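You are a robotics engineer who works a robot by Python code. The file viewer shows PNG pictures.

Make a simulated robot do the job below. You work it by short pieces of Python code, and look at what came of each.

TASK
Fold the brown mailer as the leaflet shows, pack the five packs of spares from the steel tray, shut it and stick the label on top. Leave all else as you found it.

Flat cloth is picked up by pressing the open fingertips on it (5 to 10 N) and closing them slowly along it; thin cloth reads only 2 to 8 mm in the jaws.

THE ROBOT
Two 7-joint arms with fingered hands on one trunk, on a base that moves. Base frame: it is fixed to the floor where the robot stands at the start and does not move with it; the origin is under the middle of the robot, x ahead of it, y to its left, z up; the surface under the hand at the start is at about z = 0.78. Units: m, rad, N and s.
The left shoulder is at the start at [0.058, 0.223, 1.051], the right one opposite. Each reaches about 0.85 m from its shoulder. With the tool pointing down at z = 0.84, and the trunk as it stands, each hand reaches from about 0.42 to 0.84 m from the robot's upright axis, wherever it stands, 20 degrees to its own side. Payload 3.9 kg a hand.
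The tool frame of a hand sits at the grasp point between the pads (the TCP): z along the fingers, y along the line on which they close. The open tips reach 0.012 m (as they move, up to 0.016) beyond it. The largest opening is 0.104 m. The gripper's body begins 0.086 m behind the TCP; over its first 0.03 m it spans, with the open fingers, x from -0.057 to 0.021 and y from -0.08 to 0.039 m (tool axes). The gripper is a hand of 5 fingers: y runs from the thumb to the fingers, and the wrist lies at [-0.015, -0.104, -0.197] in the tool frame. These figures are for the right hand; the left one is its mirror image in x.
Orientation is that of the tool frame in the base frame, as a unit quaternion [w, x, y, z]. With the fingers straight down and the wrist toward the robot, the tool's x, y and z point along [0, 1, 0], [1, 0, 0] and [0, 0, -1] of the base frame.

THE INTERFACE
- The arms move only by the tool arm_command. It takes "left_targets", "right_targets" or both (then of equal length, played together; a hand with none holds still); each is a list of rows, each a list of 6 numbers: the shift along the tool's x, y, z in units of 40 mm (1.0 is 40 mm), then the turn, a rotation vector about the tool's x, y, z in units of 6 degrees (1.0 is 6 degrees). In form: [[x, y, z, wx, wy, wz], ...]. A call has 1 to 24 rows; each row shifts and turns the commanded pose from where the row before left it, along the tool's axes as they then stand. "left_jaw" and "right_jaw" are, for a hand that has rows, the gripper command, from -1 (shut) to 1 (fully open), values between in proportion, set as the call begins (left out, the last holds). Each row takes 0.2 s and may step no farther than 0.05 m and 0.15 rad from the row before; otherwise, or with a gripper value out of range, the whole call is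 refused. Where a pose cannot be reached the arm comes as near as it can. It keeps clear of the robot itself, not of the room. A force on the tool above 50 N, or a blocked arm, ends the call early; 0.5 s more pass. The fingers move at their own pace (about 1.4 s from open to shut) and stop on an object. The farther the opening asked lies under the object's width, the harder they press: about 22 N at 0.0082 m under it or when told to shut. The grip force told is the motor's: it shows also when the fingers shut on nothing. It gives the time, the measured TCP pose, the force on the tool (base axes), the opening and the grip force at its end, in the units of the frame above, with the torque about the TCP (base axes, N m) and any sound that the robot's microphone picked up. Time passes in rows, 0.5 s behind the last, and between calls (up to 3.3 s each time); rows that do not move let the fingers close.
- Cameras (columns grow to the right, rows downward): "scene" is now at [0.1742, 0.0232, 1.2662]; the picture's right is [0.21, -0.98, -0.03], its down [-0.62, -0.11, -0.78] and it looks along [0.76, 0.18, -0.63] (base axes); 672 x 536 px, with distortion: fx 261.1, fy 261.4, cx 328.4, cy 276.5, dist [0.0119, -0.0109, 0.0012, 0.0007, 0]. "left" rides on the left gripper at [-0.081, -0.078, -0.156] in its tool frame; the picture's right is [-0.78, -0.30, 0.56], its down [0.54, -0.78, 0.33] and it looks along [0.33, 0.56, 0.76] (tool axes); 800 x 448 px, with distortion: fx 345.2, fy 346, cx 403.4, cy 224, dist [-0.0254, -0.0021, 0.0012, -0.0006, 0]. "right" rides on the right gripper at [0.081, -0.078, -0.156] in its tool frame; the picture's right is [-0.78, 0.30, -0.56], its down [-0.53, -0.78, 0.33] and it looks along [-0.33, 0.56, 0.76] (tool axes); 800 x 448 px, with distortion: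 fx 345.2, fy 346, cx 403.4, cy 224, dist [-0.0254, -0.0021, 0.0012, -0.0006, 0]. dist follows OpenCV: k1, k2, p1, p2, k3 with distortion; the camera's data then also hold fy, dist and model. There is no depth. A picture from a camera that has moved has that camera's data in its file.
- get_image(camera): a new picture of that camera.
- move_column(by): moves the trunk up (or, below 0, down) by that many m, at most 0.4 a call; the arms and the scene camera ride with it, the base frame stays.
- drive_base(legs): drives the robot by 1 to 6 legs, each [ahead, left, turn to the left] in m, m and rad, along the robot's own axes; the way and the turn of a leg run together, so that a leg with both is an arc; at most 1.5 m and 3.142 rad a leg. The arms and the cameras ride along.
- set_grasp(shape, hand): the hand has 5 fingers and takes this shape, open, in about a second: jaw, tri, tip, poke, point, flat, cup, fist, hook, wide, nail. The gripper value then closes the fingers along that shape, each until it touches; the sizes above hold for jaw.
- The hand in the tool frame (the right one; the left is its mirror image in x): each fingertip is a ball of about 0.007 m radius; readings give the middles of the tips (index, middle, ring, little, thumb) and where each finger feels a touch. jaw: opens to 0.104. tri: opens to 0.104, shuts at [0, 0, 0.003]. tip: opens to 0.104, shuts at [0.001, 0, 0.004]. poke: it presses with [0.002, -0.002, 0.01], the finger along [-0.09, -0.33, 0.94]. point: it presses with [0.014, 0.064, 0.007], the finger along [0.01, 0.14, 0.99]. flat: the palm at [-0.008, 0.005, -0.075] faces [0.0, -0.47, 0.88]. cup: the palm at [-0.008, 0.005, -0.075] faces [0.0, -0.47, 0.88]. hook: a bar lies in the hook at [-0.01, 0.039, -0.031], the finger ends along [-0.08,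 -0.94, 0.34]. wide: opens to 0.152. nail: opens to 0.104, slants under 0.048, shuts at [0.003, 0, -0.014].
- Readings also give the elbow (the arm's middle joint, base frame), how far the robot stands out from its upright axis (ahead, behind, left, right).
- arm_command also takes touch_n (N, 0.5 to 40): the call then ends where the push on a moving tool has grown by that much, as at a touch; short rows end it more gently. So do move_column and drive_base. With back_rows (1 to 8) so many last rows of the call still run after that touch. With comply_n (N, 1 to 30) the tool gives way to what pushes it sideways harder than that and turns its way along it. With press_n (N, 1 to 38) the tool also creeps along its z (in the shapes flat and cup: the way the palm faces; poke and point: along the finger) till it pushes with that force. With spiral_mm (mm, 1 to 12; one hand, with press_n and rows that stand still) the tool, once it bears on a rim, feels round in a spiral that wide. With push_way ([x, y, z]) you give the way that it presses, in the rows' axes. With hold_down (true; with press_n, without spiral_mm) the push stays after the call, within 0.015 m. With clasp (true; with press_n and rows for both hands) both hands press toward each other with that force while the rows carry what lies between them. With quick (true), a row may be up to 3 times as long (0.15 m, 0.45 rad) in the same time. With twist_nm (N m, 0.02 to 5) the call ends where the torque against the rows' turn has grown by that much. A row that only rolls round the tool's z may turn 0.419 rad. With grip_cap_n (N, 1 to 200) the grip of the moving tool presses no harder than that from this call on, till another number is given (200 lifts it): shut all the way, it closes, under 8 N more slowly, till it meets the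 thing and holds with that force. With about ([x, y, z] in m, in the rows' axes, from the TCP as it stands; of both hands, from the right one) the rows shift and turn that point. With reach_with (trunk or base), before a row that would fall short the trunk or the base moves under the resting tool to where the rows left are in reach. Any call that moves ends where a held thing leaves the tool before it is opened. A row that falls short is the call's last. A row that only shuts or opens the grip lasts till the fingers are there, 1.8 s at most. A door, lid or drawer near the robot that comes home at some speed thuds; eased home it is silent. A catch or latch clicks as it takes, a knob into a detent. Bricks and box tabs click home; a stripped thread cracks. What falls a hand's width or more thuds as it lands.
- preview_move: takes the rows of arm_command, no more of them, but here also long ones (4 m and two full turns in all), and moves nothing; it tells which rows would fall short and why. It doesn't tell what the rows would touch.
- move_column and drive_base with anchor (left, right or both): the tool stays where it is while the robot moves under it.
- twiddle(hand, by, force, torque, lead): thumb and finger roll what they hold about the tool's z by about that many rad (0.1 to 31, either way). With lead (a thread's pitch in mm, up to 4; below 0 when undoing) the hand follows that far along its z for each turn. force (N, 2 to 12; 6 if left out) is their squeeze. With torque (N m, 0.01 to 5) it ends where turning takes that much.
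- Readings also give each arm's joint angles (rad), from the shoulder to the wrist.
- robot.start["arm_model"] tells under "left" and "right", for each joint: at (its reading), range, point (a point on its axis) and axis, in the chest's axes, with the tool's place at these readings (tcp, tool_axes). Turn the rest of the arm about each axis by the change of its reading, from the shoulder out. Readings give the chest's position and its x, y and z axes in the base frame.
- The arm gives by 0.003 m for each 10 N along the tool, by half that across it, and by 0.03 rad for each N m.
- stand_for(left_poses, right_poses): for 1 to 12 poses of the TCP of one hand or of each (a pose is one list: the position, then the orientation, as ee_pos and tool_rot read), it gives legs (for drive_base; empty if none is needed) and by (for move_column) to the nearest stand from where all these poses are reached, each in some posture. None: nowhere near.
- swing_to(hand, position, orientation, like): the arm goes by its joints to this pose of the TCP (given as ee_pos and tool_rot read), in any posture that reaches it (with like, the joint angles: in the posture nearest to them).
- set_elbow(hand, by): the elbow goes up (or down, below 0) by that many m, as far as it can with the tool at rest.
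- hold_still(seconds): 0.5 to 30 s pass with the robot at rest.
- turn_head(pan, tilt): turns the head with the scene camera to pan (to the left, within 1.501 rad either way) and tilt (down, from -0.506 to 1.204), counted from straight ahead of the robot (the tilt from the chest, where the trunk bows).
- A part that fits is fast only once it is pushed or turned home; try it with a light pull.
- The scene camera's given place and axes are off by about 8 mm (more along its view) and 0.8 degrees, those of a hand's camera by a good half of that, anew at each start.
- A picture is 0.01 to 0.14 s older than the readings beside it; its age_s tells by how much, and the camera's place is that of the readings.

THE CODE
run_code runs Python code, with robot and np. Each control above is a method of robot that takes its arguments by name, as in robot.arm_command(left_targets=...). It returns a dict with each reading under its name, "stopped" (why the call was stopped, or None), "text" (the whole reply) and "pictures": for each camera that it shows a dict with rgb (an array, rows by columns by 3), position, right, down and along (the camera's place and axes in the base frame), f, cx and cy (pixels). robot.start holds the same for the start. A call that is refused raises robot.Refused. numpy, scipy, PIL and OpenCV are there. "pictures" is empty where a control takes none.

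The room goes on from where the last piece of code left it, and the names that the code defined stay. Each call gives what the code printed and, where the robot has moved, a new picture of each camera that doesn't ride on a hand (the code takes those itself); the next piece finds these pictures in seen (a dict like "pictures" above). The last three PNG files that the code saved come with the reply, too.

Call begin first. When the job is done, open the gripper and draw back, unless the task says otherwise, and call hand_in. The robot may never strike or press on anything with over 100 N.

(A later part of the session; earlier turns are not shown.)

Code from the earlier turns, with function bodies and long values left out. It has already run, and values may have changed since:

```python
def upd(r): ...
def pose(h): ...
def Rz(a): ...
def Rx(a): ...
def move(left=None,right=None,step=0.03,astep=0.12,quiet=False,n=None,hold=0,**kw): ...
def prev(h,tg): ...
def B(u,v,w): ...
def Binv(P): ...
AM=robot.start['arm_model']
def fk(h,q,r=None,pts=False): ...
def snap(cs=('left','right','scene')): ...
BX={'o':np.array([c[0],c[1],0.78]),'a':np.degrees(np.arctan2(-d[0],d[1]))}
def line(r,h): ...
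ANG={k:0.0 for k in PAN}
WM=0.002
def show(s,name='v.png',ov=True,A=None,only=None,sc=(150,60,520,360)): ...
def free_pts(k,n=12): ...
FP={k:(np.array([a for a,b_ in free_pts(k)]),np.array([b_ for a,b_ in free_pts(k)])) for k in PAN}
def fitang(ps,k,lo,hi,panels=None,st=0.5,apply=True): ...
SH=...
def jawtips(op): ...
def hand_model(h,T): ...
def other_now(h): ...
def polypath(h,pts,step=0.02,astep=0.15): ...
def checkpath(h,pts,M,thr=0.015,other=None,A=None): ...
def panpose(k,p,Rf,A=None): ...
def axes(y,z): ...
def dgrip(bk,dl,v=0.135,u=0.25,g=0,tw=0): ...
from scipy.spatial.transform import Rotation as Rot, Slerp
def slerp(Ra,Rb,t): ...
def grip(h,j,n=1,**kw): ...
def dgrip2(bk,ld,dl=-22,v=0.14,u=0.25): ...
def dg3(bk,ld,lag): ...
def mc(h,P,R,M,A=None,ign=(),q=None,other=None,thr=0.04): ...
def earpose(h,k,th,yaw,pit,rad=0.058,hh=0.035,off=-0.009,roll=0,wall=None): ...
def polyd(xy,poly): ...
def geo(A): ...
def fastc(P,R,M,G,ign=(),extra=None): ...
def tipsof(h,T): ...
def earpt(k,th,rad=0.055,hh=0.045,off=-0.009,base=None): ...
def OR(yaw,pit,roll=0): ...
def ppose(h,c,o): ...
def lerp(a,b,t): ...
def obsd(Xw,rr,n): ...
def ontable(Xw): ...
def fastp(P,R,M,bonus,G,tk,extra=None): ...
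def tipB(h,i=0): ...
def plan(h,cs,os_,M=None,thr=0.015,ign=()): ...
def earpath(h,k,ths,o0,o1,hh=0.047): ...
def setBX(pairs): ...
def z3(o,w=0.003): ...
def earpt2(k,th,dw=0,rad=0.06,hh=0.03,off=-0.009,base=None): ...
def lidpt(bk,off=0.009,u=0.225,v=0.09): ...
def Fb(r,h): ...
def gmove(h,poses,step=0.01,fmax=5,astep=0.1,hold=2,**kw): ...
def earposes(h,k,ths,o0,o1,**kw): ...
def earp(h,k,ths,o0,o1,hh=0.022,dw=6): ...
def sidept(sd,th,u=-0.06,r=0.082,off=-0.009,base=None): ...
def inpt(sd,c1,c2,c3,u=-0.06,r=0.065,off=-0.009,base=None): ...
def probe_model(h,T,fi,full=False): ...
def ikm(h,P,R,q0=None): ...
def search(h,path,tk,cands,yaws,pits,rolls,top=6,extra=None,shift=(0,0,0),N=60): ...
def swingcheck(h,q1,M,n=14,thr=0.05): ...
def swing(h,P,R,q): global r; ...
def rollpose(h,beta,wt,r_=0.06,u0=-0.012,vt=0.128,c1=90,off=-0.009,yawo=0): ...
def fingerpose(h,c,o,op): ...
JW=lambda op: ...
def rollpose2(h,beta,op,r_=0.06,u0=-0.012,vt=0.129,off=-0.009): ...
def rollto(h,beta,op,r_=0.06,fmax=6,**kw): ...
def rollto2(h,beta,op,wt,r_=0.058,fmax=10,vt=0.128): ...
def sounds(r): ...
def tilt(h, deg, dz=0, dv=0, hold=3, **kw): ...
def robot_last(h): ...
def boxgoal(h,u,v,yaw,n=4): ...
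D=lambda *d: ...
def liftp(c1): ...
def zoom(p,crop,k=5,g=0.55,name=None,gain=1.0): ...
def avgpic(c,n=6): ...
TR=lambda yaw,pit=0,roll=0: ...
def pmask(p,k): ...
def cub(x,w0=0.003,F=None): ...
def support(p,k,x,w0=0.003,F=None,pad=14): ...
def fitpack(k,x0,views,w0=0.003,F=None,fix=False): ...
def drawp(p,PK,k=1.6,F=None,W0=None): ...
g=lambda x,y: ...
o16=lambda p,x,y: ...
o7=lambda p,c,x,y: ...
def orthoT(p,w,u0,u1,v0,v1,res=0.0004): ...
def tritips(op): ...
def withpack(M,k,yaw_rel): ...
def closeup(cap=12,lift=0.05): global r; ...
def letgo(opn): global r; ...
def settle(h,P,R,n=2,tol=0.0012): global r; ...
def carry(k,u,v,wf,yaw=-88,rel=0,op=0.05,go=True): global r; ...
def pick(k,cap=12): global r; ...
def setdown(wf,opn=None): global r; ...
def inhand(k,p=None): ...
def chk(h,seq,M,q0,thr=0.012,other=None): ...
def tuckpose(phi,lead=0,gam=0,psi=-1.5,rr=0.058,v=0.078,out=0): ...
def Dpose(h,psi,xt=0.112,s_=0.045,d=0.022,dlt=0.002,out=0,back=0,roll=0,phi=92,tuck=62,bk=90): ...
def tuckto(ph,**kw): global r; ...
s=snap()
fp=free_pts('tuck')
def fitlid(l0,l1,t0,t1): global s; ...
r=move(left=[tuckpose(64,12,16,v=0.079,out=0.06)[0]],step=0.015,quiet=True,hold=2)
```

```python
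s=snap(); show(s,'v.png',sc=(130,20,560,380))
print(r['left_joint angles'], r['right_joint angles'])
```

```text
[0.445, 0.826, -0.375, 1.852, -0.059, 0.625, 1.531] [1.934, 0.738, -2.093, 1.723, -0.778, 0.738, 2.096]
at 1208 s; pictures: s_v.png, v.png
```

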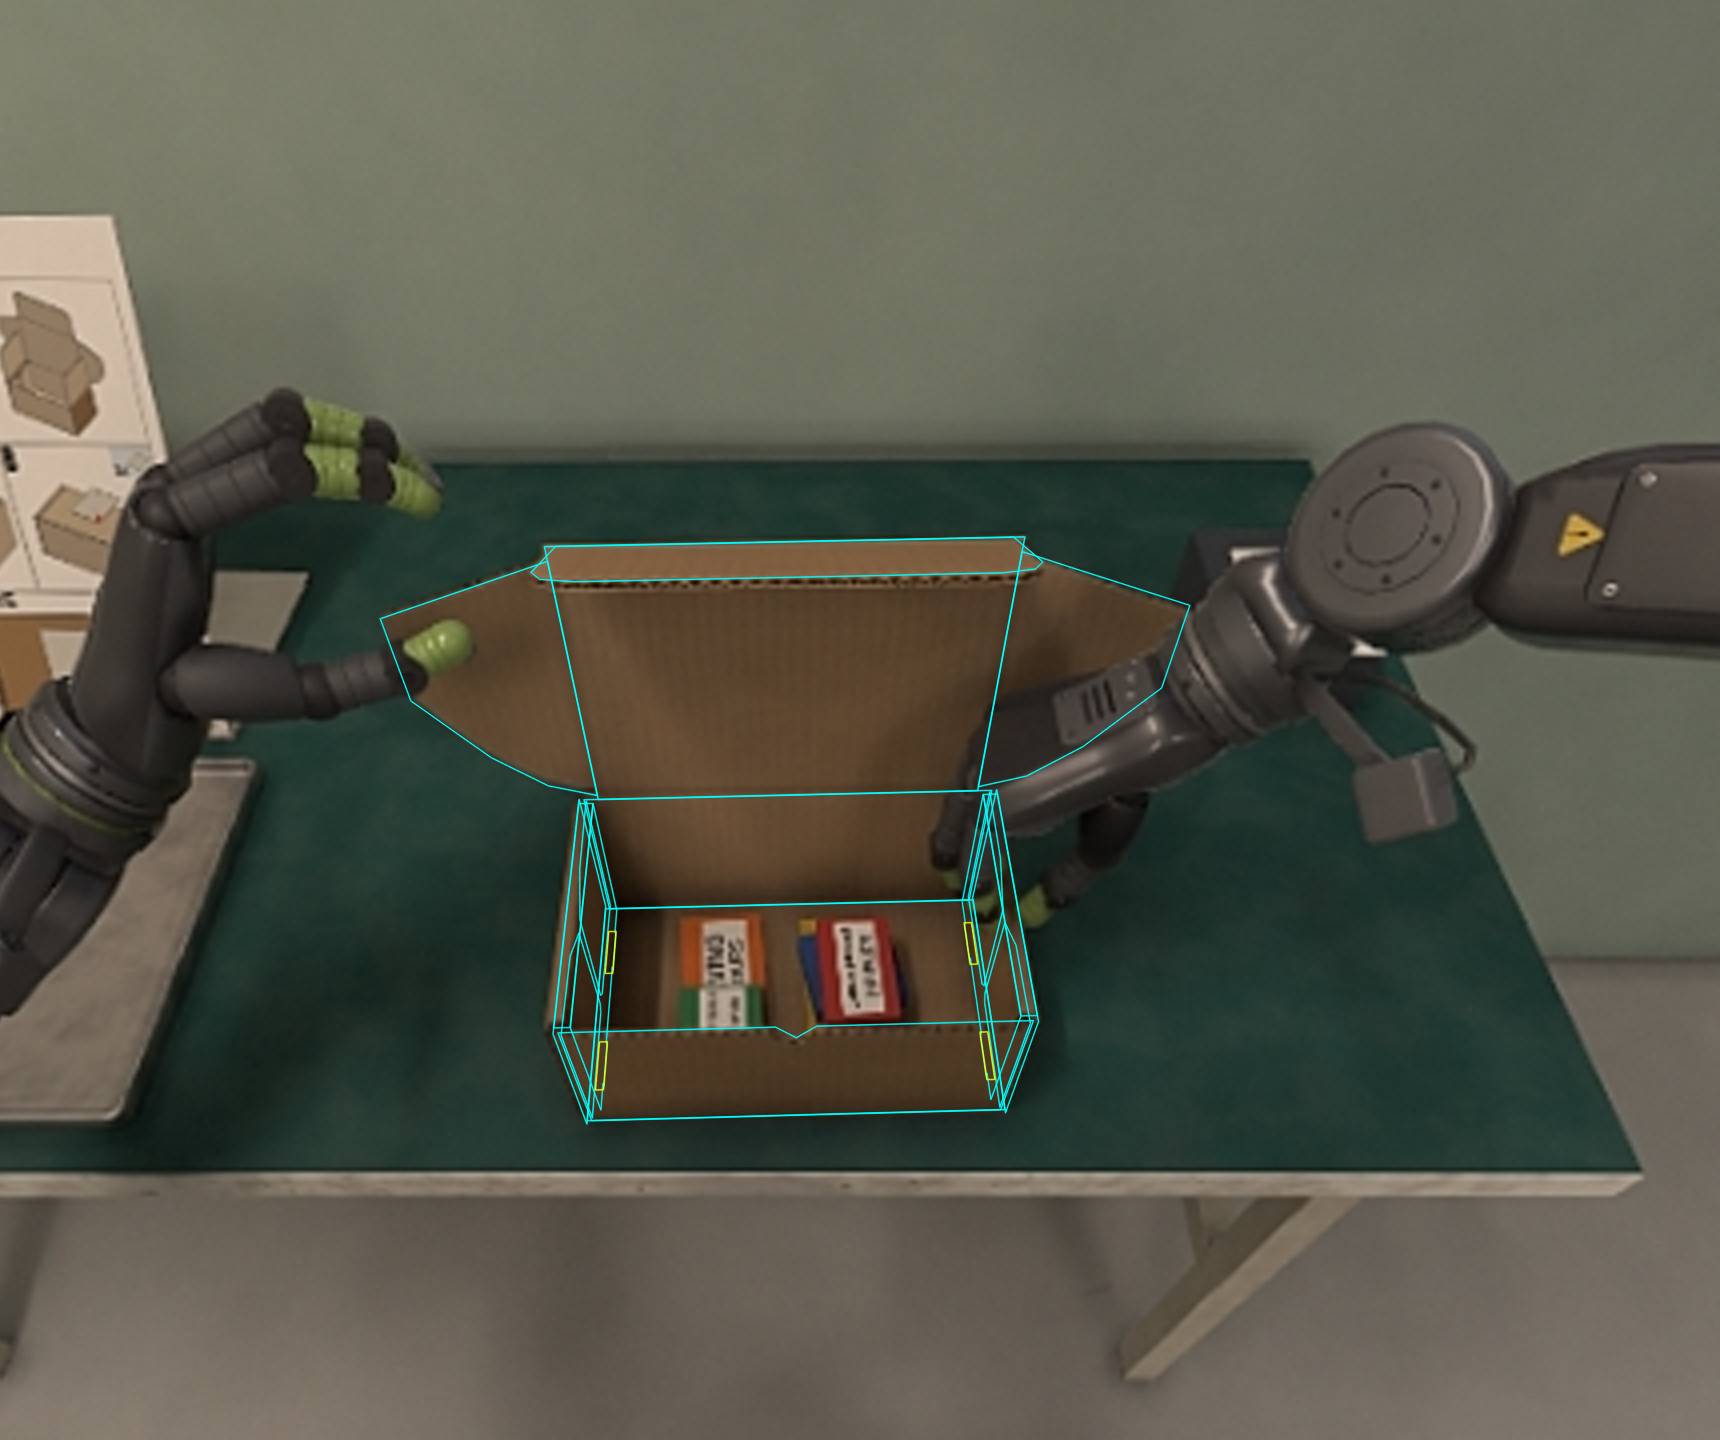

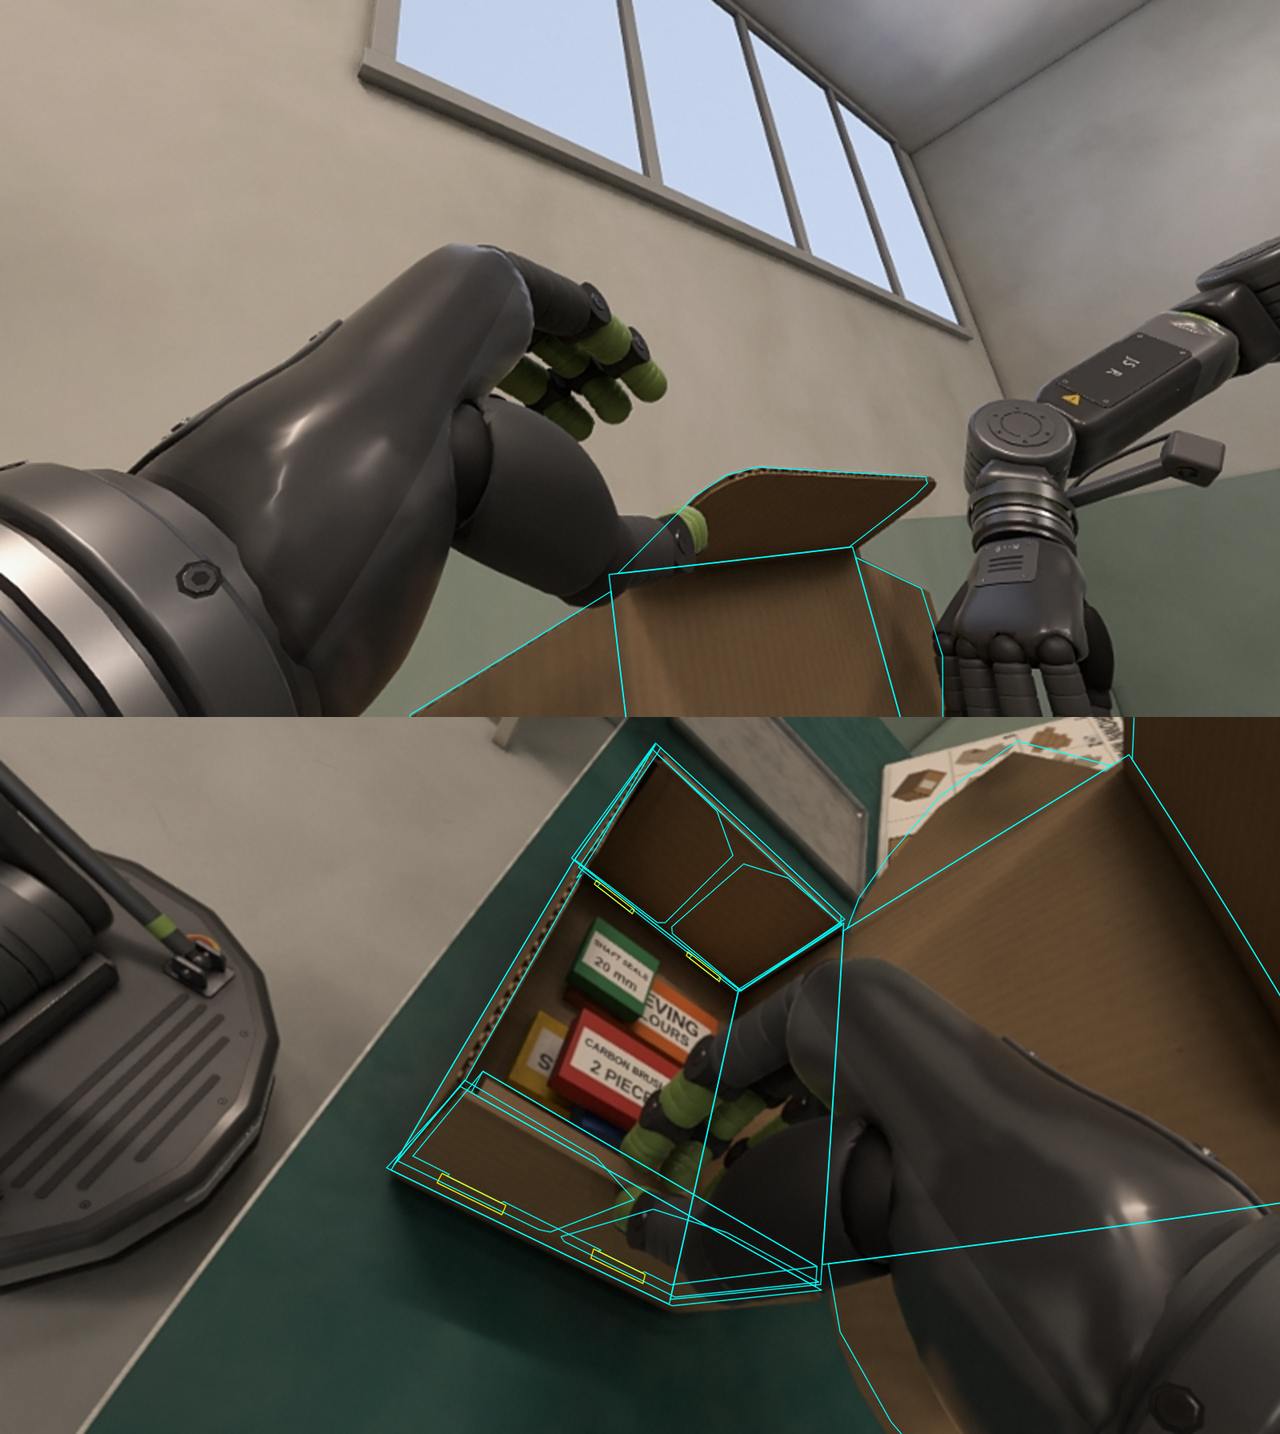

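```python
def flappose(h,phi,lag=0,x=0.09,s_=0.06,out=0,up=0,psi=-1,dip=0,off=0):
    sv=1 if h=='left' else -1; k='dL' if h=='left' else 'dR'
    A=dict(ANG,lid=psi); A[k]=phi
    Rf=Rx(-sv*lag)@Rz(sv*dip)@axes((0,0,-1),(0,-sv,0))
    p=np.array([0.17+x+up,sv*(0.107+s_),WM+off])-out*Rf[:,2]
    return panpose(k,p,Rf,A),A
try: Rx
except NameError:
    Rx=lambda a: Rot.from_euler('x',a,degrees=True).as_matrix()
h='left'
M=hand_model(h,jawtips(0.004)); M4=hand_model(h,jawtips(0.04))
for dip in (0,20):
    print('dip',dip)
    q=chk(h,[('out',*flappose(h,-2,-10,out=0.06,dip=dip)),('in',*flappose(h,-2,-10,dip=dip))],M4,r['left_joint angles'],other=other_now('right'))
    q=chk(h,[(ph,*flappose(h,ph,lg,dip=dip)) for ph,lg in ((0,-10),(20,-3),(40,5),(60,12),(75,17),(88,20))],M,q,other=other_now('right'))
    (P,R),A=flappose(h,88,20,dip=dip); print(Binv(P),(Rz(-BX['a'])@R).round(2))
print(SH['jaw0'])
```

```text
dip 0
  out [ 0.74  1.22 -0.94  1.73  0.17  0.35  2.65]  
  in [ 0.79  1.1  -0.98  1.78  0.14  0.18  2.63]  
  0 [ 0.73  1.1  -0.91  1.82  0.14  0.13  2.61]  thumb3/dL:-0 index3/dL:1 middle3/dL:1 ring3/dL:1 little3/dL:2 index2/dL:6 ring2/dL:10
  20 [ 0.37  1.   -0.55  2.06 -0.06 -0.25  2.65]  thumb3/dL:0 index3/dL:1 middle3/dL:1 ring3/dL:2 little3/dL:3 index2/dL:8 ring2/dL:12
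  40 [ 0.24  0.85 -0.48  2.24 -0.26 -0.6   2.64]  middle3/dL:0 index3/dL:0 thumb3/dL:1 ring3/dL:2 little3/dL:5 index2/dL:9 thumb2/dL:11
  60 [ 0.22  0.62 -0.54  2.33 -0.5  -0.94  2.56]  middle3/dL:-0 index3/dL:-0 thumb3/dL:1 ring3/dL:1 little3/dL:6 thumb2/dL:8 index2/dL:10
  75 [ 0.22  0.42 -0.63  2.33 -0.73 -1.15  2.5 ]  middle3/dL:-1 index3/dL:-1 thumb3/dL:1 ring3/dL:1 thumb2/dL:6 little3/dL:6 index2/dL:11
  88 [ 0.25  0.24 -0.71  2.26 -0.97 -1.3   2.47]  middle3/dL:-1 index3/dL:-1 thumb3/dL:1 ring3/dL:1 thumb2/dL:5 little3/dL:7 index2/dL:11
[0.02199309 0.10909397 0.18899753] [[-0.04  0.37  0.93]
 [ 0.    0.93 -0.37]
 [-1.   -0.02 -0.04]]
dip 20
  out [ 0.44  0.98 -0.67  1.59  0.36  0.56  2.47]  
  in [ 0.49  0.88 -0.68  1.67  0.35  0.38  2.42]  
  0 [ 0.44  0.87 -0.62  1.71  0.36  0.34  2.38]  thumb3/dL:-0 index3/dL:1 middle3/dL:2 ring3/dL:3 little3/dL:4 index2/dL:6 little2/dL:9
  20 [ 0.15  0.62 -0.27  1.93  0.23  0.05  2.21]  thumb3/dL:0 index3/dL:1 middle3/dL:1 ring3/dL:2 little3/dL:4 index2/dL:8 little2/dL:10
  40 [ 0.01  0.31 -0.14  2.08  0.03 -0.13  2.08]  middle3/dL:-0 index3/dL:0 thumb3/dL:1 ring3/dL:1 little3/dL:3 index2/dL:10 little2/dL:11
  60 [-0.08 -0.07 -0.09  2.15 -0.23 -0.18  1.92]  middle3/dL:-1 ring3/dL:-1 index3/dL:0 thumb3/dL:1 little3/dL:3 thumb2/dL:8 index2/dL:11
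  75 [-0.14 -0.37 -0.09  2.14 -0.63 -0.1   2.  ]  middle3/dL:-2 ring3/dL:-2 index3/dL:-0 thumb3/dL:1 little3/dL:2 thumb2/dL:6 index2/dL:11
  88 [-0.07 -0.15 -0.39  2.07 -1.61 -0.6   2.97]  middle3/dL:-3 ring3/dL:-2 index3/dL:-1 thumb3/dL:1 little3/dL:2 palm/oL:5 palm/front:5
[0.02199309 0.10909397 0.18899753] [[ 0.28  0.37  0.89]
 [-0.13  0.93 -0.35]
 [-0.95 -0.02  0.3 ]]
[[0.006, 0.007, 0.004], [-0.011, 0.007, 0.004], [-0.027, 0.008, 0], [-0.042, 0.01, -0.012], [0, -0.008, 0.003]]
at 1208 s; pictures: none, as the robot has not moved
```

```python
print(np.round(AM['left']['range'],2))
for dip,x in ((-12,0.085),(-25,0.08)):
    print('dip',dip)
    q=chk(h,[('out',*flappose(h,-2,-10,x=x,out=0.06,dip=dip)),('in',*flappose(h,-2,-10,x=x,dip=dip))],M4,r['left_joint angles'],other=other_now('right'))
    q=chk(h,[(ph,*flappose(h,ph,lg,x=x,dip=dip)) for ph,lg in ((0,-10),(20,-3),(40,5),(60,12),(75,19),(88,26))],M,q,other=other_now('right'))
    print(Binv(fk(h,q,pts=True)[2][3]).round(2))
# transition from the present pose
P0,R0=pose(h); 
(P1,R1),A=flappose(h,-2,-10,x=0.085,out=0.06,dip=-12)
mid=(B(0.02,0.26,0.25),slerp(R0,R1,0.3))
checkpath(h,[(B(0.0,0.25,0.27),R0),mid,(P1,R1)],M4,other=other_now('right'))
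print(Binv(P1))
```

```text
[[-1.15  2.97]
 [-0.4   2.57]
 [-2.57  2.57]
 [ 0.03  2.51]
 [-2.86  2.86]
 [-2.01  2.01]
 [-3.    3.  ]]
dip -12
  out [ 1.16  1.3  -1.33  1.79 -0.16  0.25  2.97]  
  in [ 1.2   1.19 -1.4   1.83 -0.18  0.09  2.97]  
  0 [ 1.18  1.2  -1.39  1.87 -0.17  0.03  2.97]  thumb3/dL:-0 ring3/dL:0 middle3/dL:1 index3/dL:1 little3/dL:6 index2/dL:7 ring2/dL:9
  20 [ 1.06  1.24 -1.31  2.11 -0.18 -0.39  2.97]  thumb3/dL:0 middle3/dL:1 index3/dL:1 ring3/dL:1 little3/dL:7 index2/dL:8 ring2/dL:12
  40 [ 1.01  1.18 -1.31  2.29 -0.21 -0.83  2.97]  index3/dL:0 middle3/dL:0 thumb3/dL:1 ring3/dL:2 little3/dL:8 index2/dL:9 thumb2/dL:11
  60 [ 0.98  0.99 -1.32  2.39 -0.26 -1.32  2.93]  index3/dL:-1 middle3/dL:0 thumb3/dL:1 ring3/dL:3 thumb2/dL:8 little3/dL:9 index2/dL:10
  75 [ 0.97  0.81 -1.34  2.39 -0.32 -1.61  2.88]  index3/dL:-2 middle3/dL:-0 thumb3/dL:1 ring3/dL:3 thumb2/dL:6 index2/dL:10 little3/dL:11
  88 [ 0.97  0.67 -1.35  2.35 -0.37 -1.81  2.85]  index3/dL:-3 middle3/dL:-1 thumb3/dL:1 thumb2/dL:3 ring3/dL:3 index2/dL:11 little3/dL:12
[-0.21  0.41  0.17]
dip -25
  out [ 0.58  1.05 -0.35  1.84  1.57 -0.72  0.92]  
  in [ 0.61  0.91 -0.44  1.87  1.32 -0.71  1.07]  
  0 [ 0.59  0.92 -0.43  1.91  1.24 -0.71  1.15]  ring3/dL:-1 thumb3/dL:-0 middle3/dL:0 index3/dL:2 index2/dL:7 ring2/dL:9 little3/dL:10
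  20 [ 0.4   0.79 -0.26  2.14  0.73 -0.9   1.55]  thumb3/dL:0 middle3/dL:1 index3/dL:1 ring3/dL:1 index2/dL:8 little3/dL:11 ring2/dL:12
  40 [ 0.35  0.62 -0.26  2.31  0.34 -1.15  1.76]  index3/dL:0 thumb3/dL:0 middle3/dL:1 ring3/dL:3 index2/dL:9 thumb2/dL:11
  60 [ 0.36  0.43 -0.4   2.4  -0.07 -1.42  1.88]  index3/dL:-1 middle3/dL:1 thumb3/dL:1 ring3/dL:4 thumb2/dL:9 index2/dL:10
  75 [ 0.39  0.3  -0.53  2.4  -0.33 -1.58  1.92]  index3/dL:-2 middle3/dL:0 thumb3/dL:1 ring3/dL:5 thumb2/dL:6 index2/dL:10
  88 [ 0.42  0.2  -0.62  2.36 -0.52 -1.67  1.95]  index3/dL:-3 middle3/dL:0 thumb3/dL:0 thumb2/dL:3 ring3/dL:6 index2/dL:10
[-0.3   0.28  0.04]
path checked, 0 remarks; end q [ 1.16  1.3  -1.33  1.79 -0.16  0.25  2.97]
[0.07615735 0.22508115 0.19411449]
at 1208 s; pictures: none, as the robot has not moved
```

```python
FPk=dict(x=0.085,dip=-10)
(P1,R1),A=flappose(h,-2,-8,out=0.075,**FPk)
way=[(B(0.0,0.25,0.27),R0),(B(0.03,0.27,0.24),slerp(R0,R1,0.5)),(P1,R1)]
seq=[flappose(h,-2,-8,**FPk)[0]]+[flappose(h,ph,lg,**FPk)[0] for ph,lg in ((20,-1),(40,6),(60,13),(75,19),(88,25))]
_=prev(h,way+seq)
r=move(left=way,step=0.02,astep=0.1,hold=1,quiet=True); print(r['stopped'],r['left_joint angles'],settle(h,P1,R1)); line(r,h)
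s=snap(); show(s,'v.png',sc=(130,20,560,380))
```

```text
every row is in reach
left fingertips at the last pose, as now bent (base frame): [[0.483, 0.372, 0.967], [0.479, 0.375, 0.951], [0.473, 0.378, 0.936], [0.463, 0.389, 0.924], [0.449, 0.328, 0.963]]
None [0.976, 1.297, -1.119, 1.738, -0.232, 0.349, 3.03] [-0.0007  0.0007  0.0004]
l tcp [0.0759 0.241  0.195 ] idx [0.1037 0.2388 0.1991] thb [0.0491 0.235  0.1954] F [ 0.3  0.2 -0.4]  {'stops so far': '1, the hardest at 52 N'}
at 1213 s; pictures: scene, s_v.png, v.png
```

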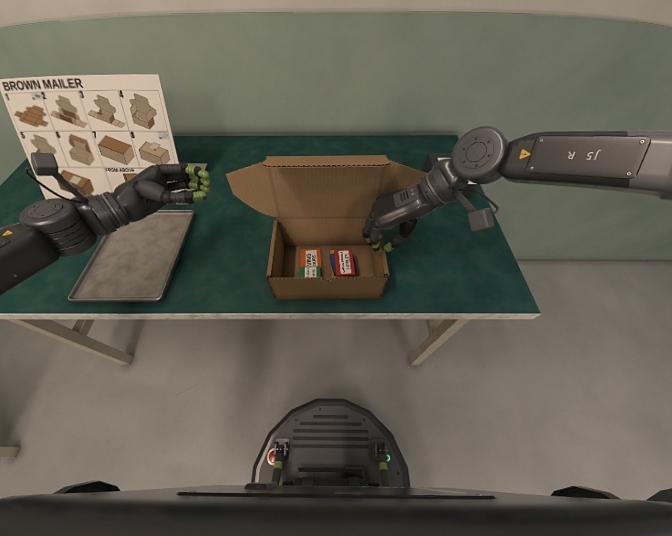

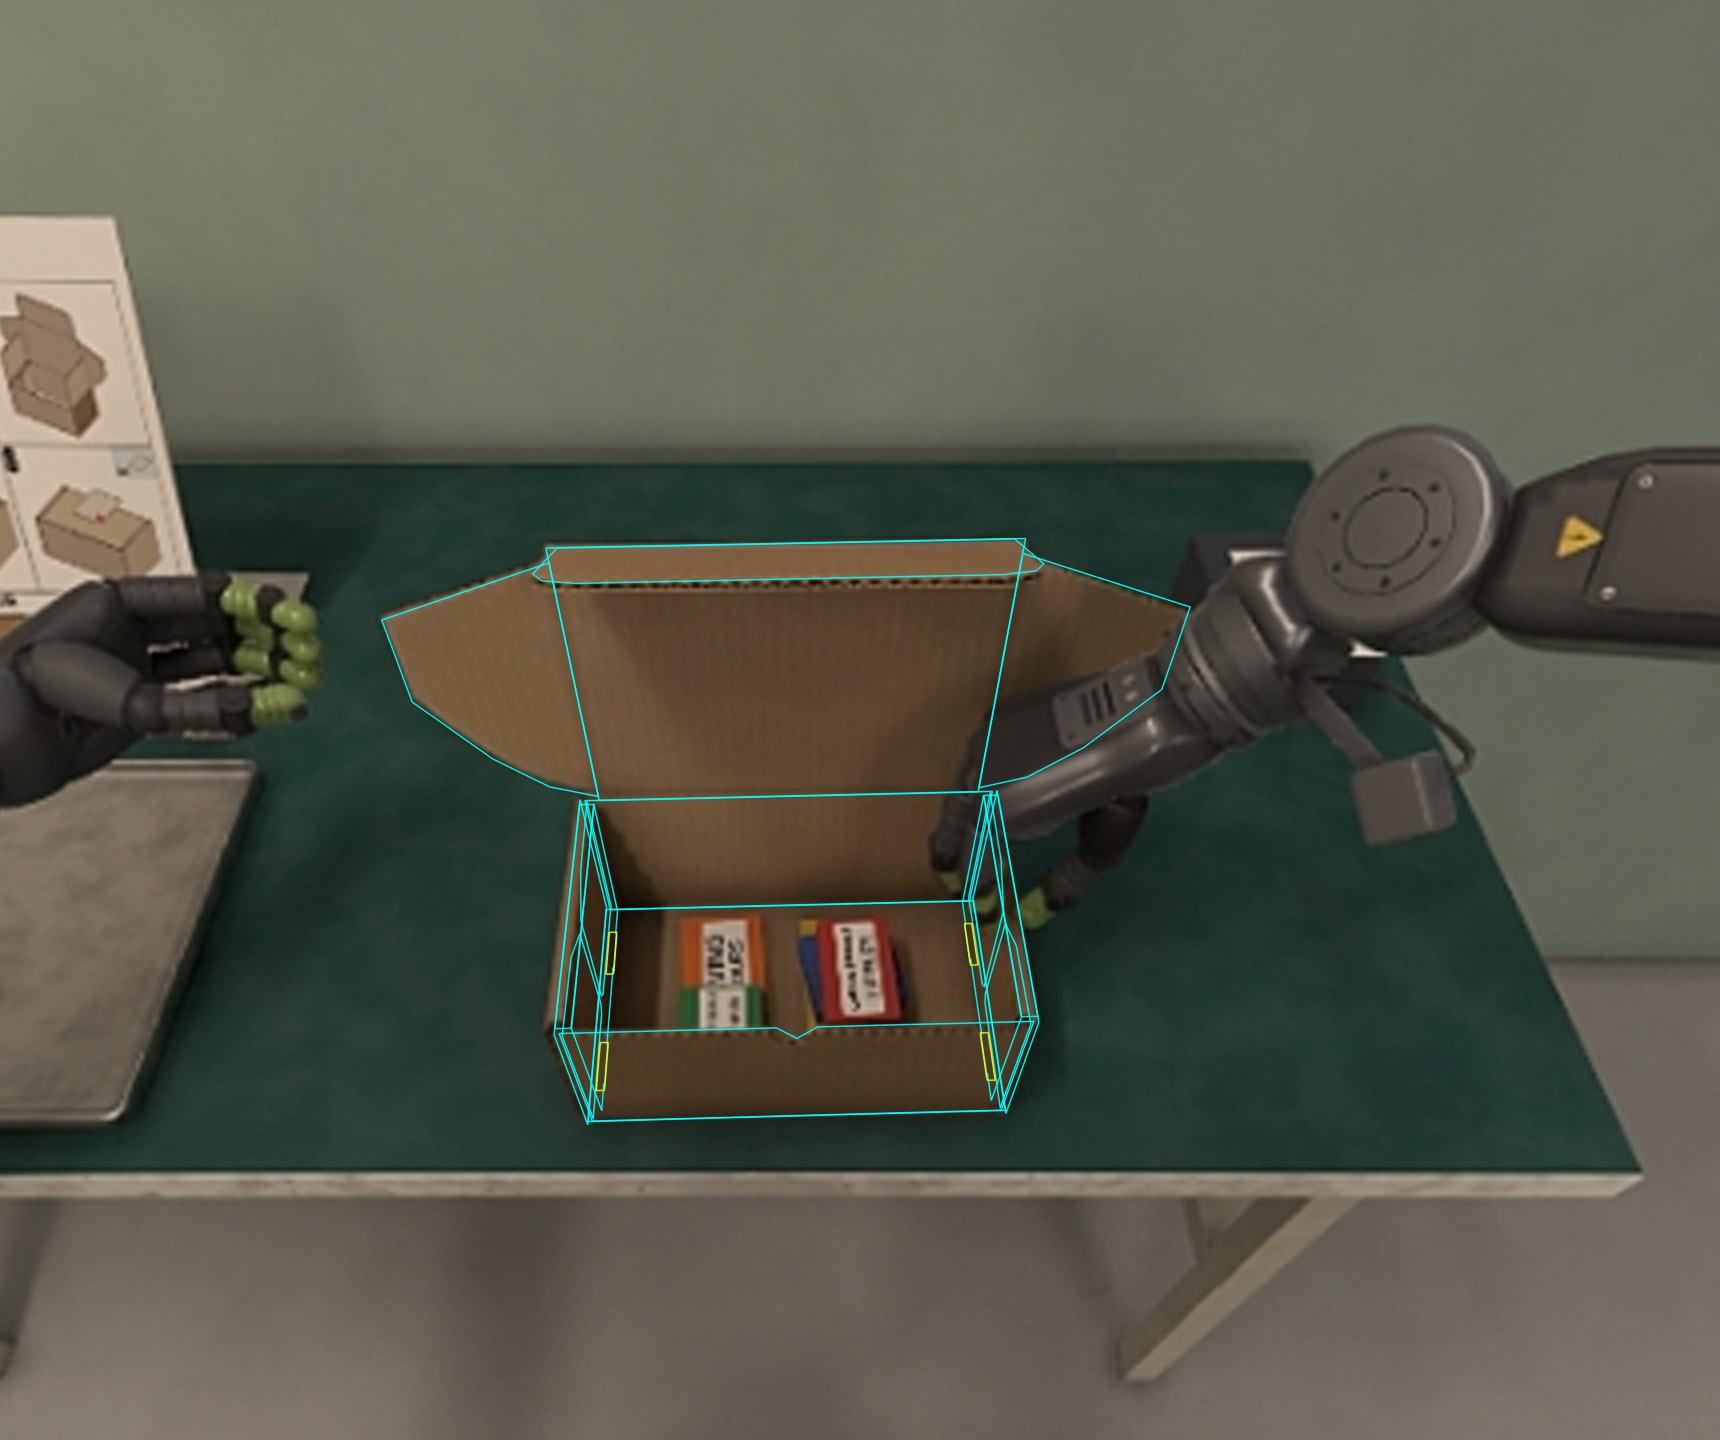

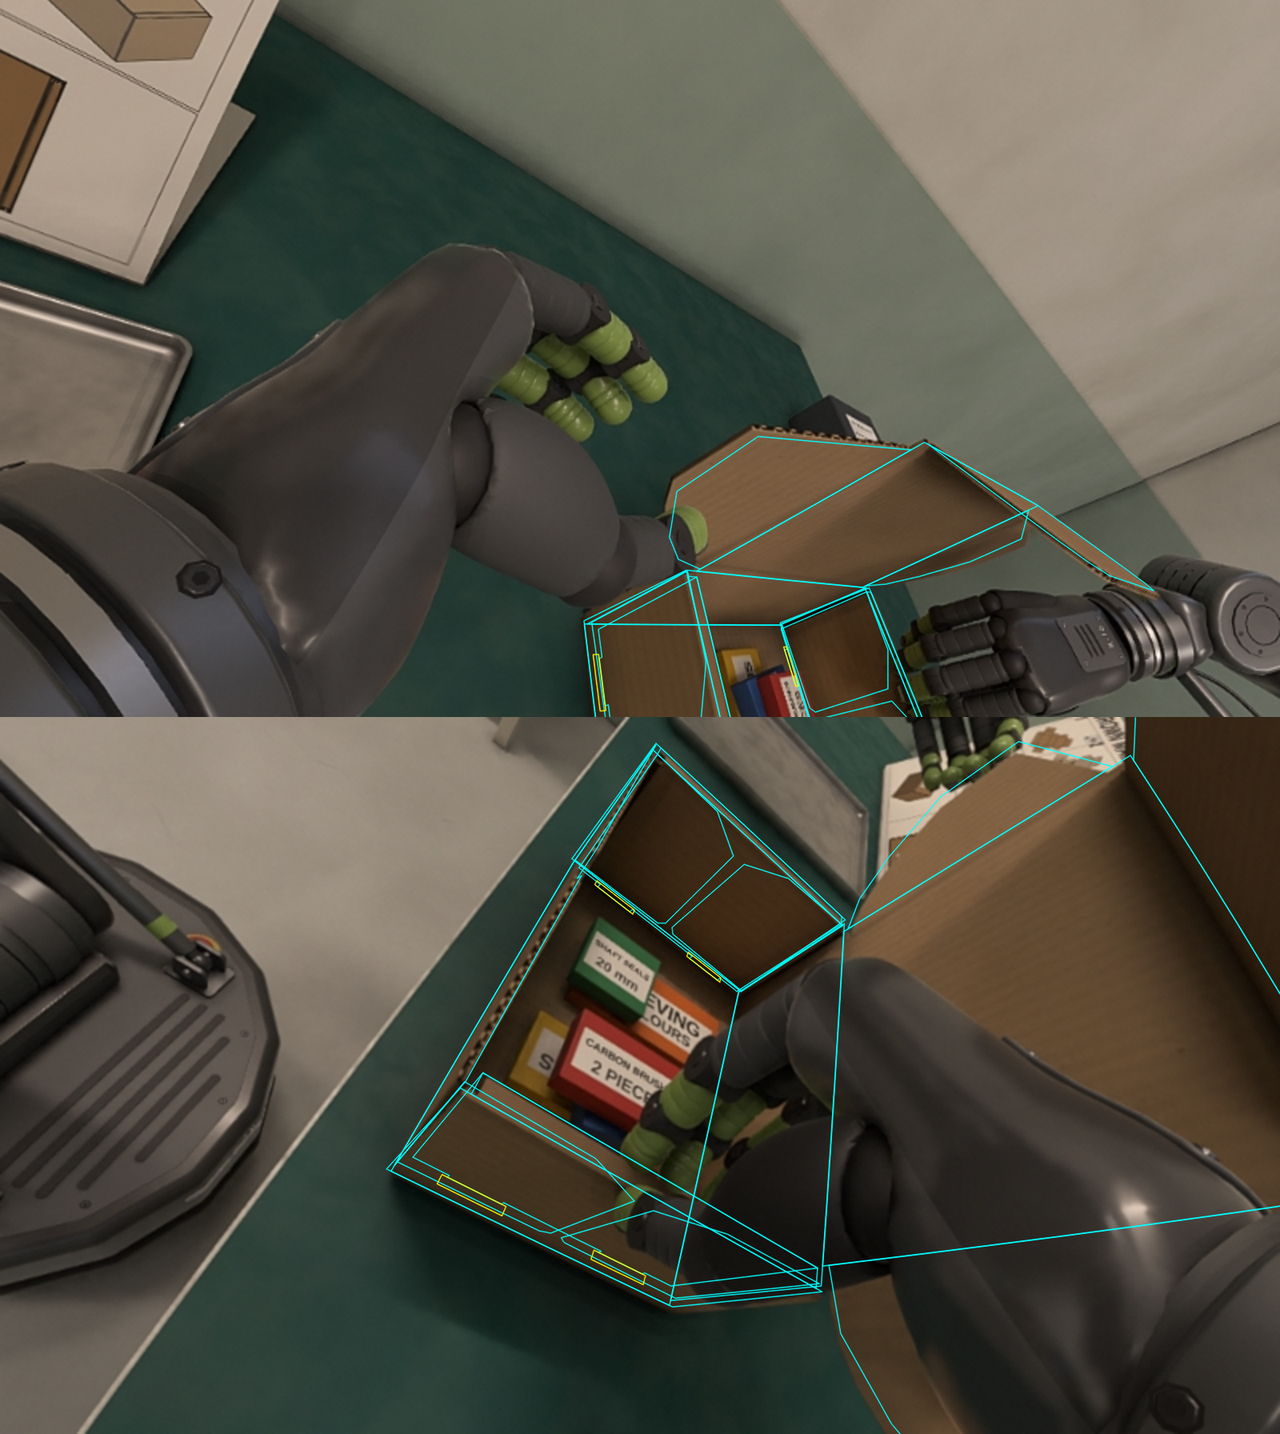

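```python
print(Binv(r['left_elbow']).round(3))
r=upd(robot.set_elbow(hand='left',by=-0.08)); print(r['stopped'],r['left_joint angles'],Binv(r['left_elbow']).round(3))
fitang(s,'dL',-10,5,['dL'])
(P2,R2),A=flappose(h,-4,-8,**FPk)
r=gmove(h,[(P2,R2)],step=0.01,fmax=3); print(settle(h,P2,R2), r['left_joint angles'])
s=snap(); show(s,'v.png',sc=(130,20,560,380))
```

```text
[-0.323  0.536  0.278]
None [0.976, 1.297, -1.117, 1.738, -0.232, 0.349, 3.03] [-0.323  0.536  0.278]
dL -> -5.5 score 29.4 median 19.6
ok  idx [0.1143 0.1638 0.1829] thb [0.06  0.162 0.179] Fbox [-0.8  0.7  0.5] touch [] []
[0.0003 0.0019 0.0005] [1.222, 1.168, -1.428, 1.768, 0.016, 0.202, 2.8]
at 1220 s; pictures: scene, s_v.png, v.png
```

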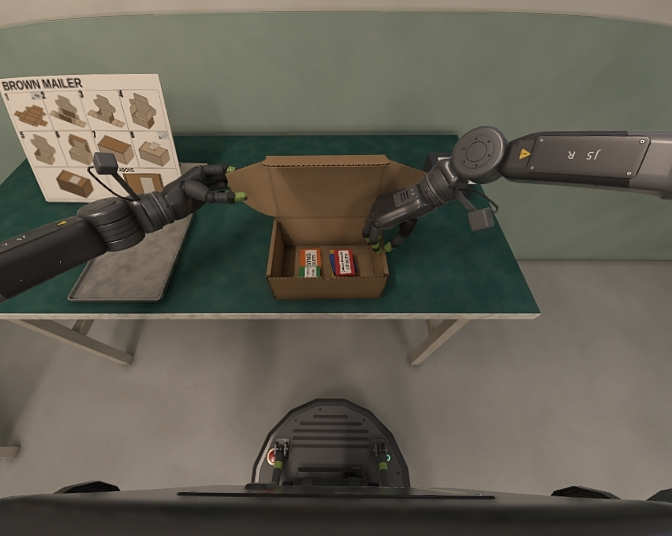

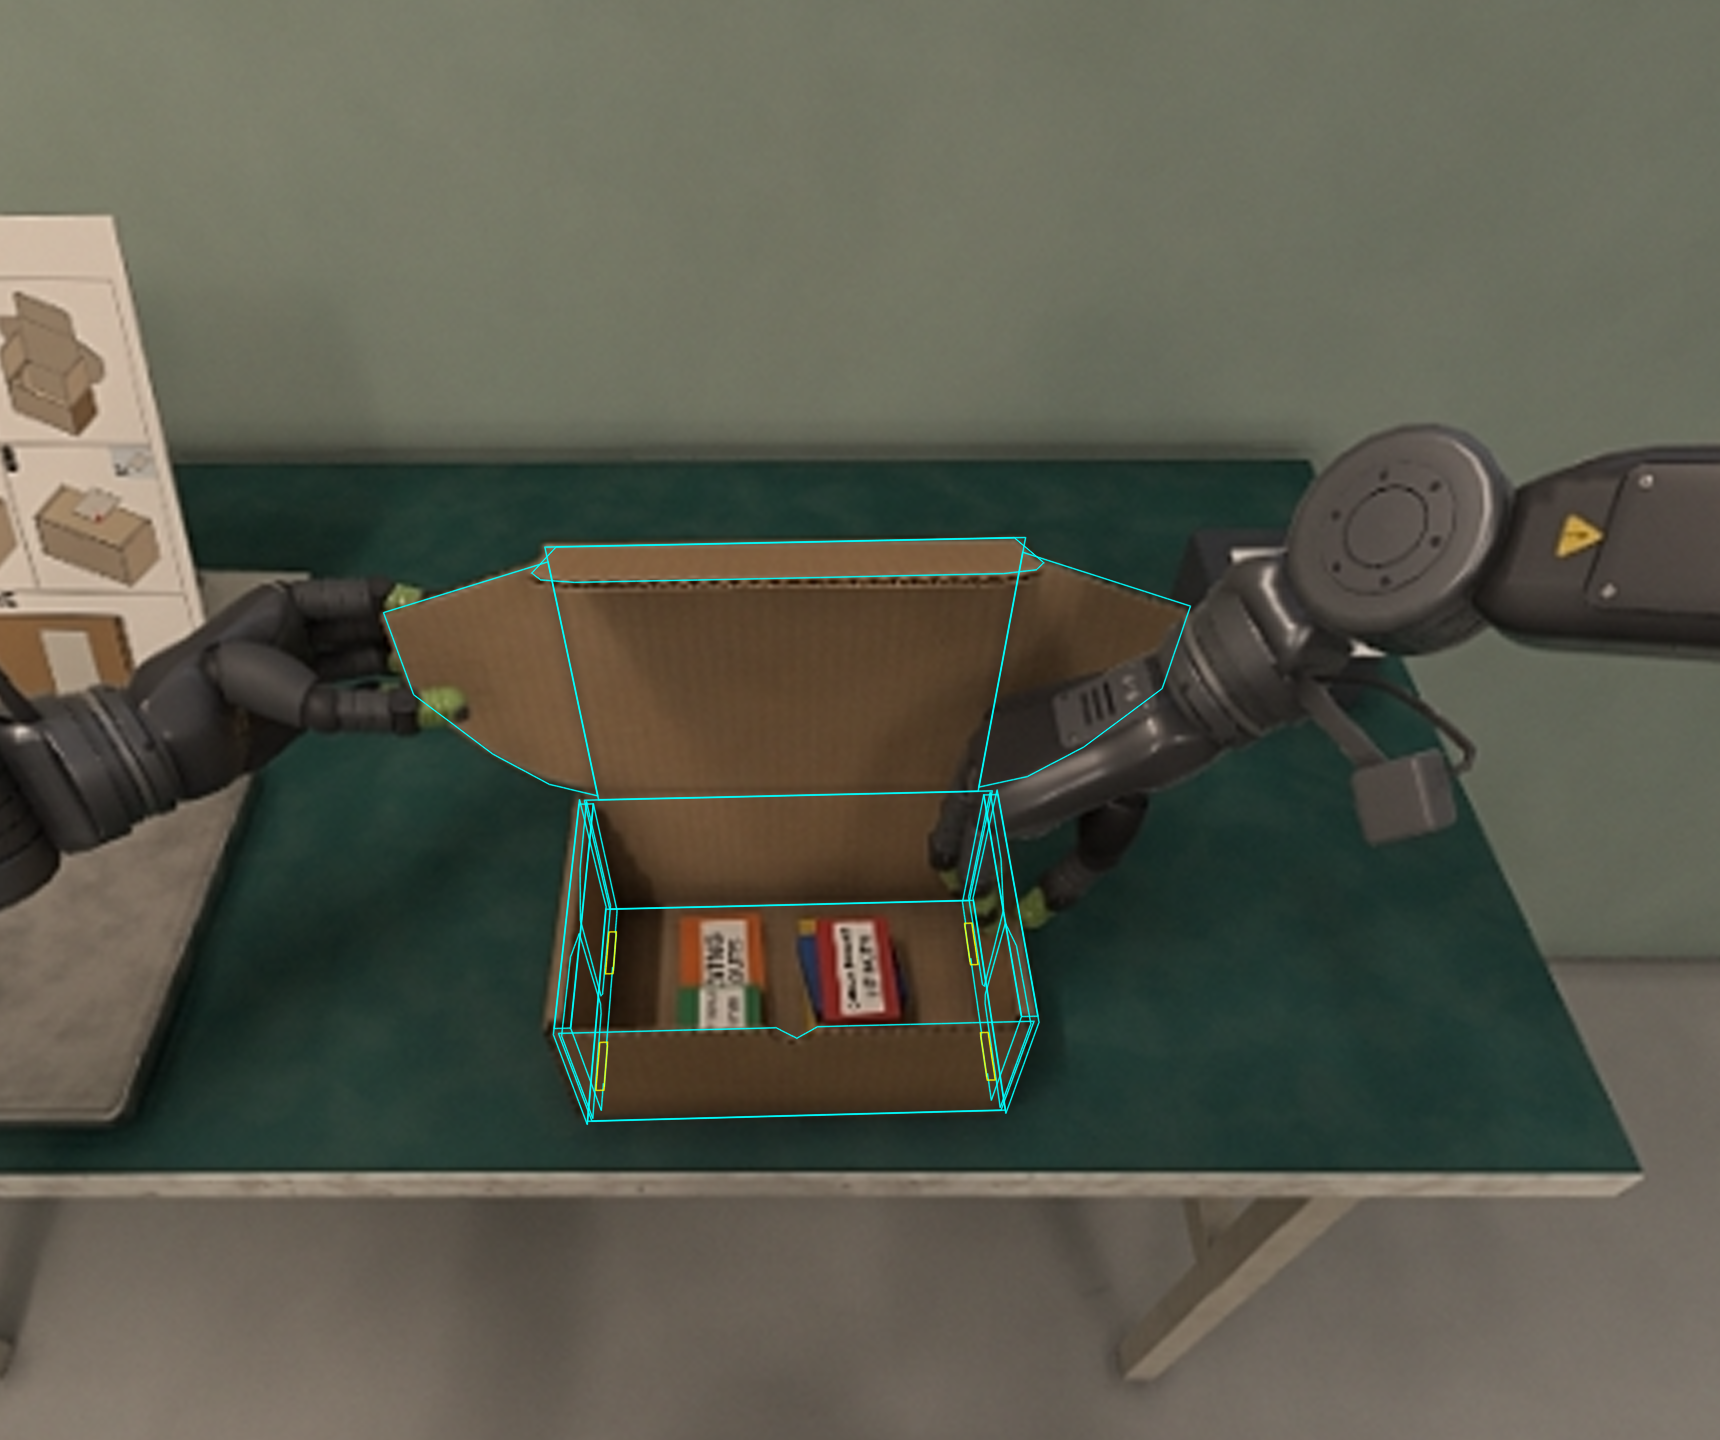

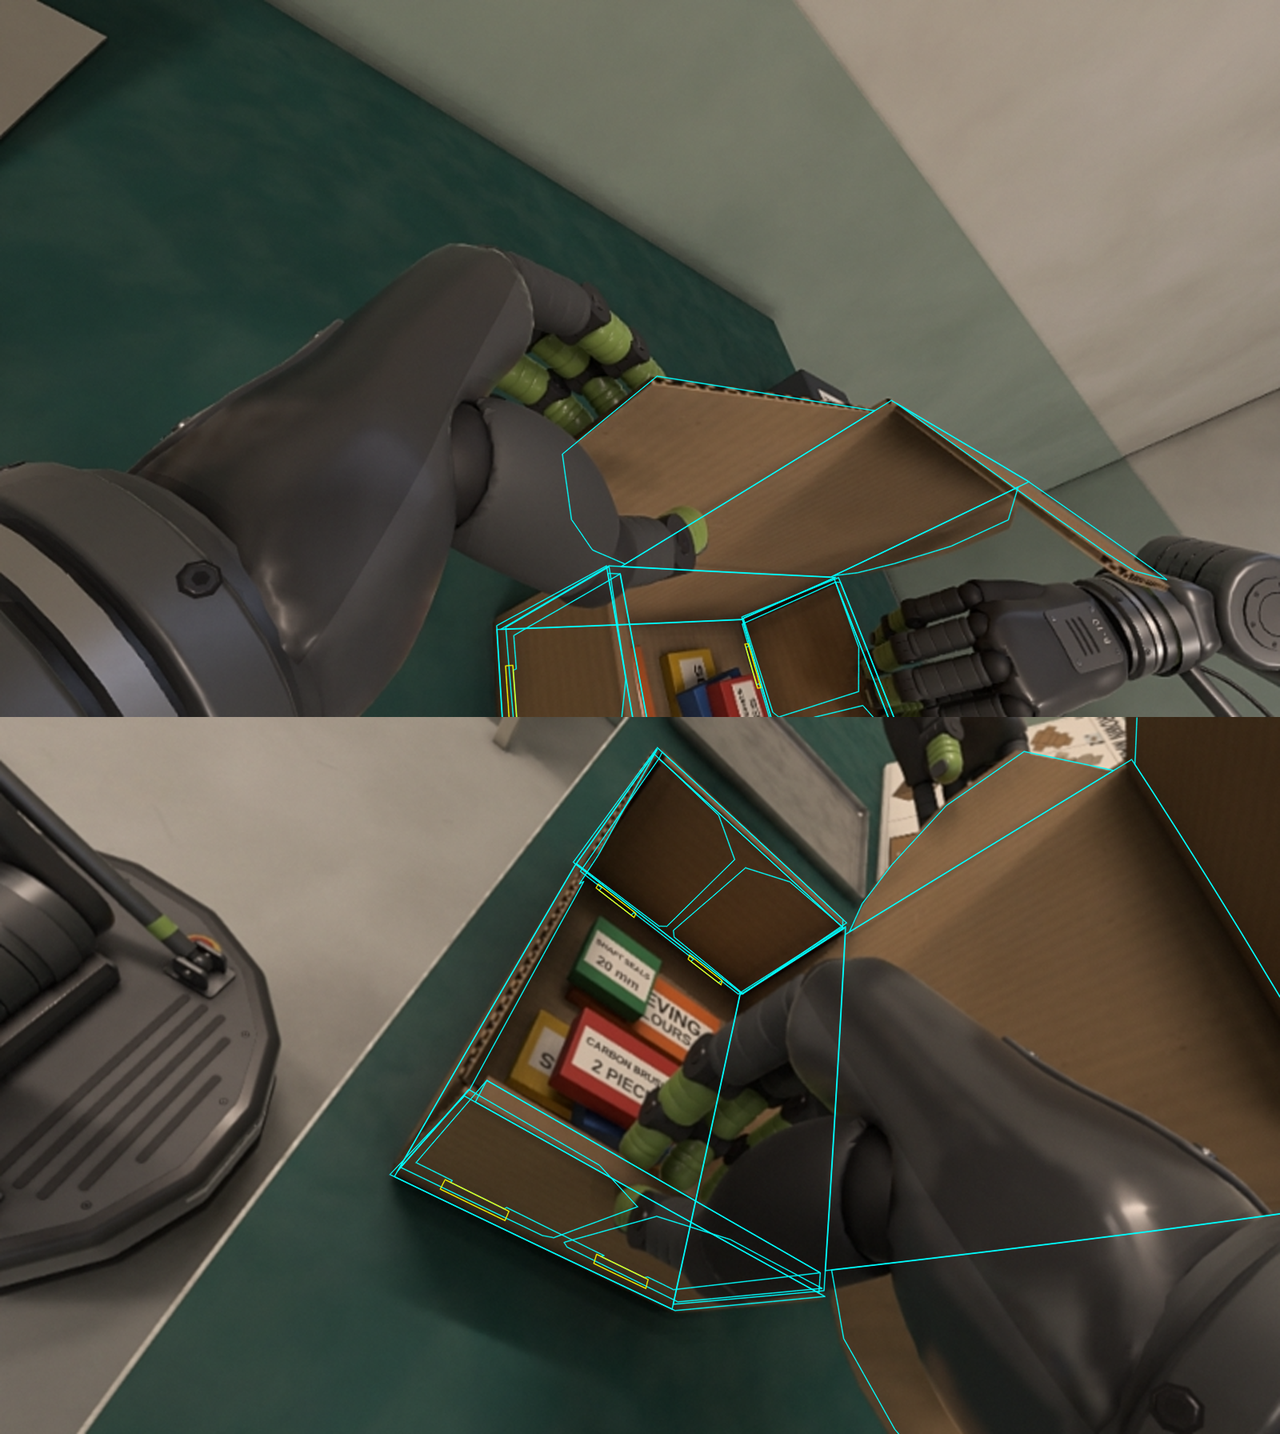

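```python
r=grip(h,JW(0.01),1); r=grip(h,-1,1,grip_cap_n=4); print(r['left_opening'] if 'left_opening' in r else [k for k in r if 'left' in k])
def flapturn(h,phis,fmax=7):
    return gmove(h,[flappose(h,ph,np.interp(ph,[-4,20,40,60,75,88,100],[-8,-1,6,13,18,22,25]),**FPk)[0] for ph in phis],step=0.006,astep=0.08,fmax=fmax,hold=1)
r=flapturn(h,[5,15,25,35,45]); print(r['left_joint angles'])
ANG['dL']=45; s=snap(); show(s,'v.png',sc=(130,20,560,380))
```

```text
l tcp [0.086  0.1685 0.1819] idx [0.0986 0.1646 0.1861] thb [0.0732 0.1639 0.1823] F [-0.1 -0.1 -0.2]  {'stops so far': '1, the hardest at 52 N'}
None None None
l tcp [0.0861 0.1685 0.1819] idx [0.0927 0.1642 0.1871] thb [0.0783 0.1655 0.1818] F [0.  0.1 0. ]  {'left_touch': [[-0.0065, 0.0014, 0.0034], [0.0125, 0.0008, 0.0039], [0.0286, 0.0001, 0.0009], None, [0.0005, -0.0017, 0.0031]], 'stops so far': '1, the hardest at 52 N'}
None None [[-0.0065, 0.0014, 0.0034], [0.0125, 0.0008, 0.0039], [0.0286, 0.0001, 0.0009], None, [0.0005, -0.0017, 0.0031]]
0.0
ok  idx [0.0472 0.1481 0.1892] thb [0.034 0.142 0.184] Fbox [0.2 2.  0.1] touch [0, 1, 2, 4] []
[0.501, 1.002, -0.735, 2.323, -0.141, -0.864, 2.641]
at 1226 s; pictures: scene, s_v.png, v.png
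```

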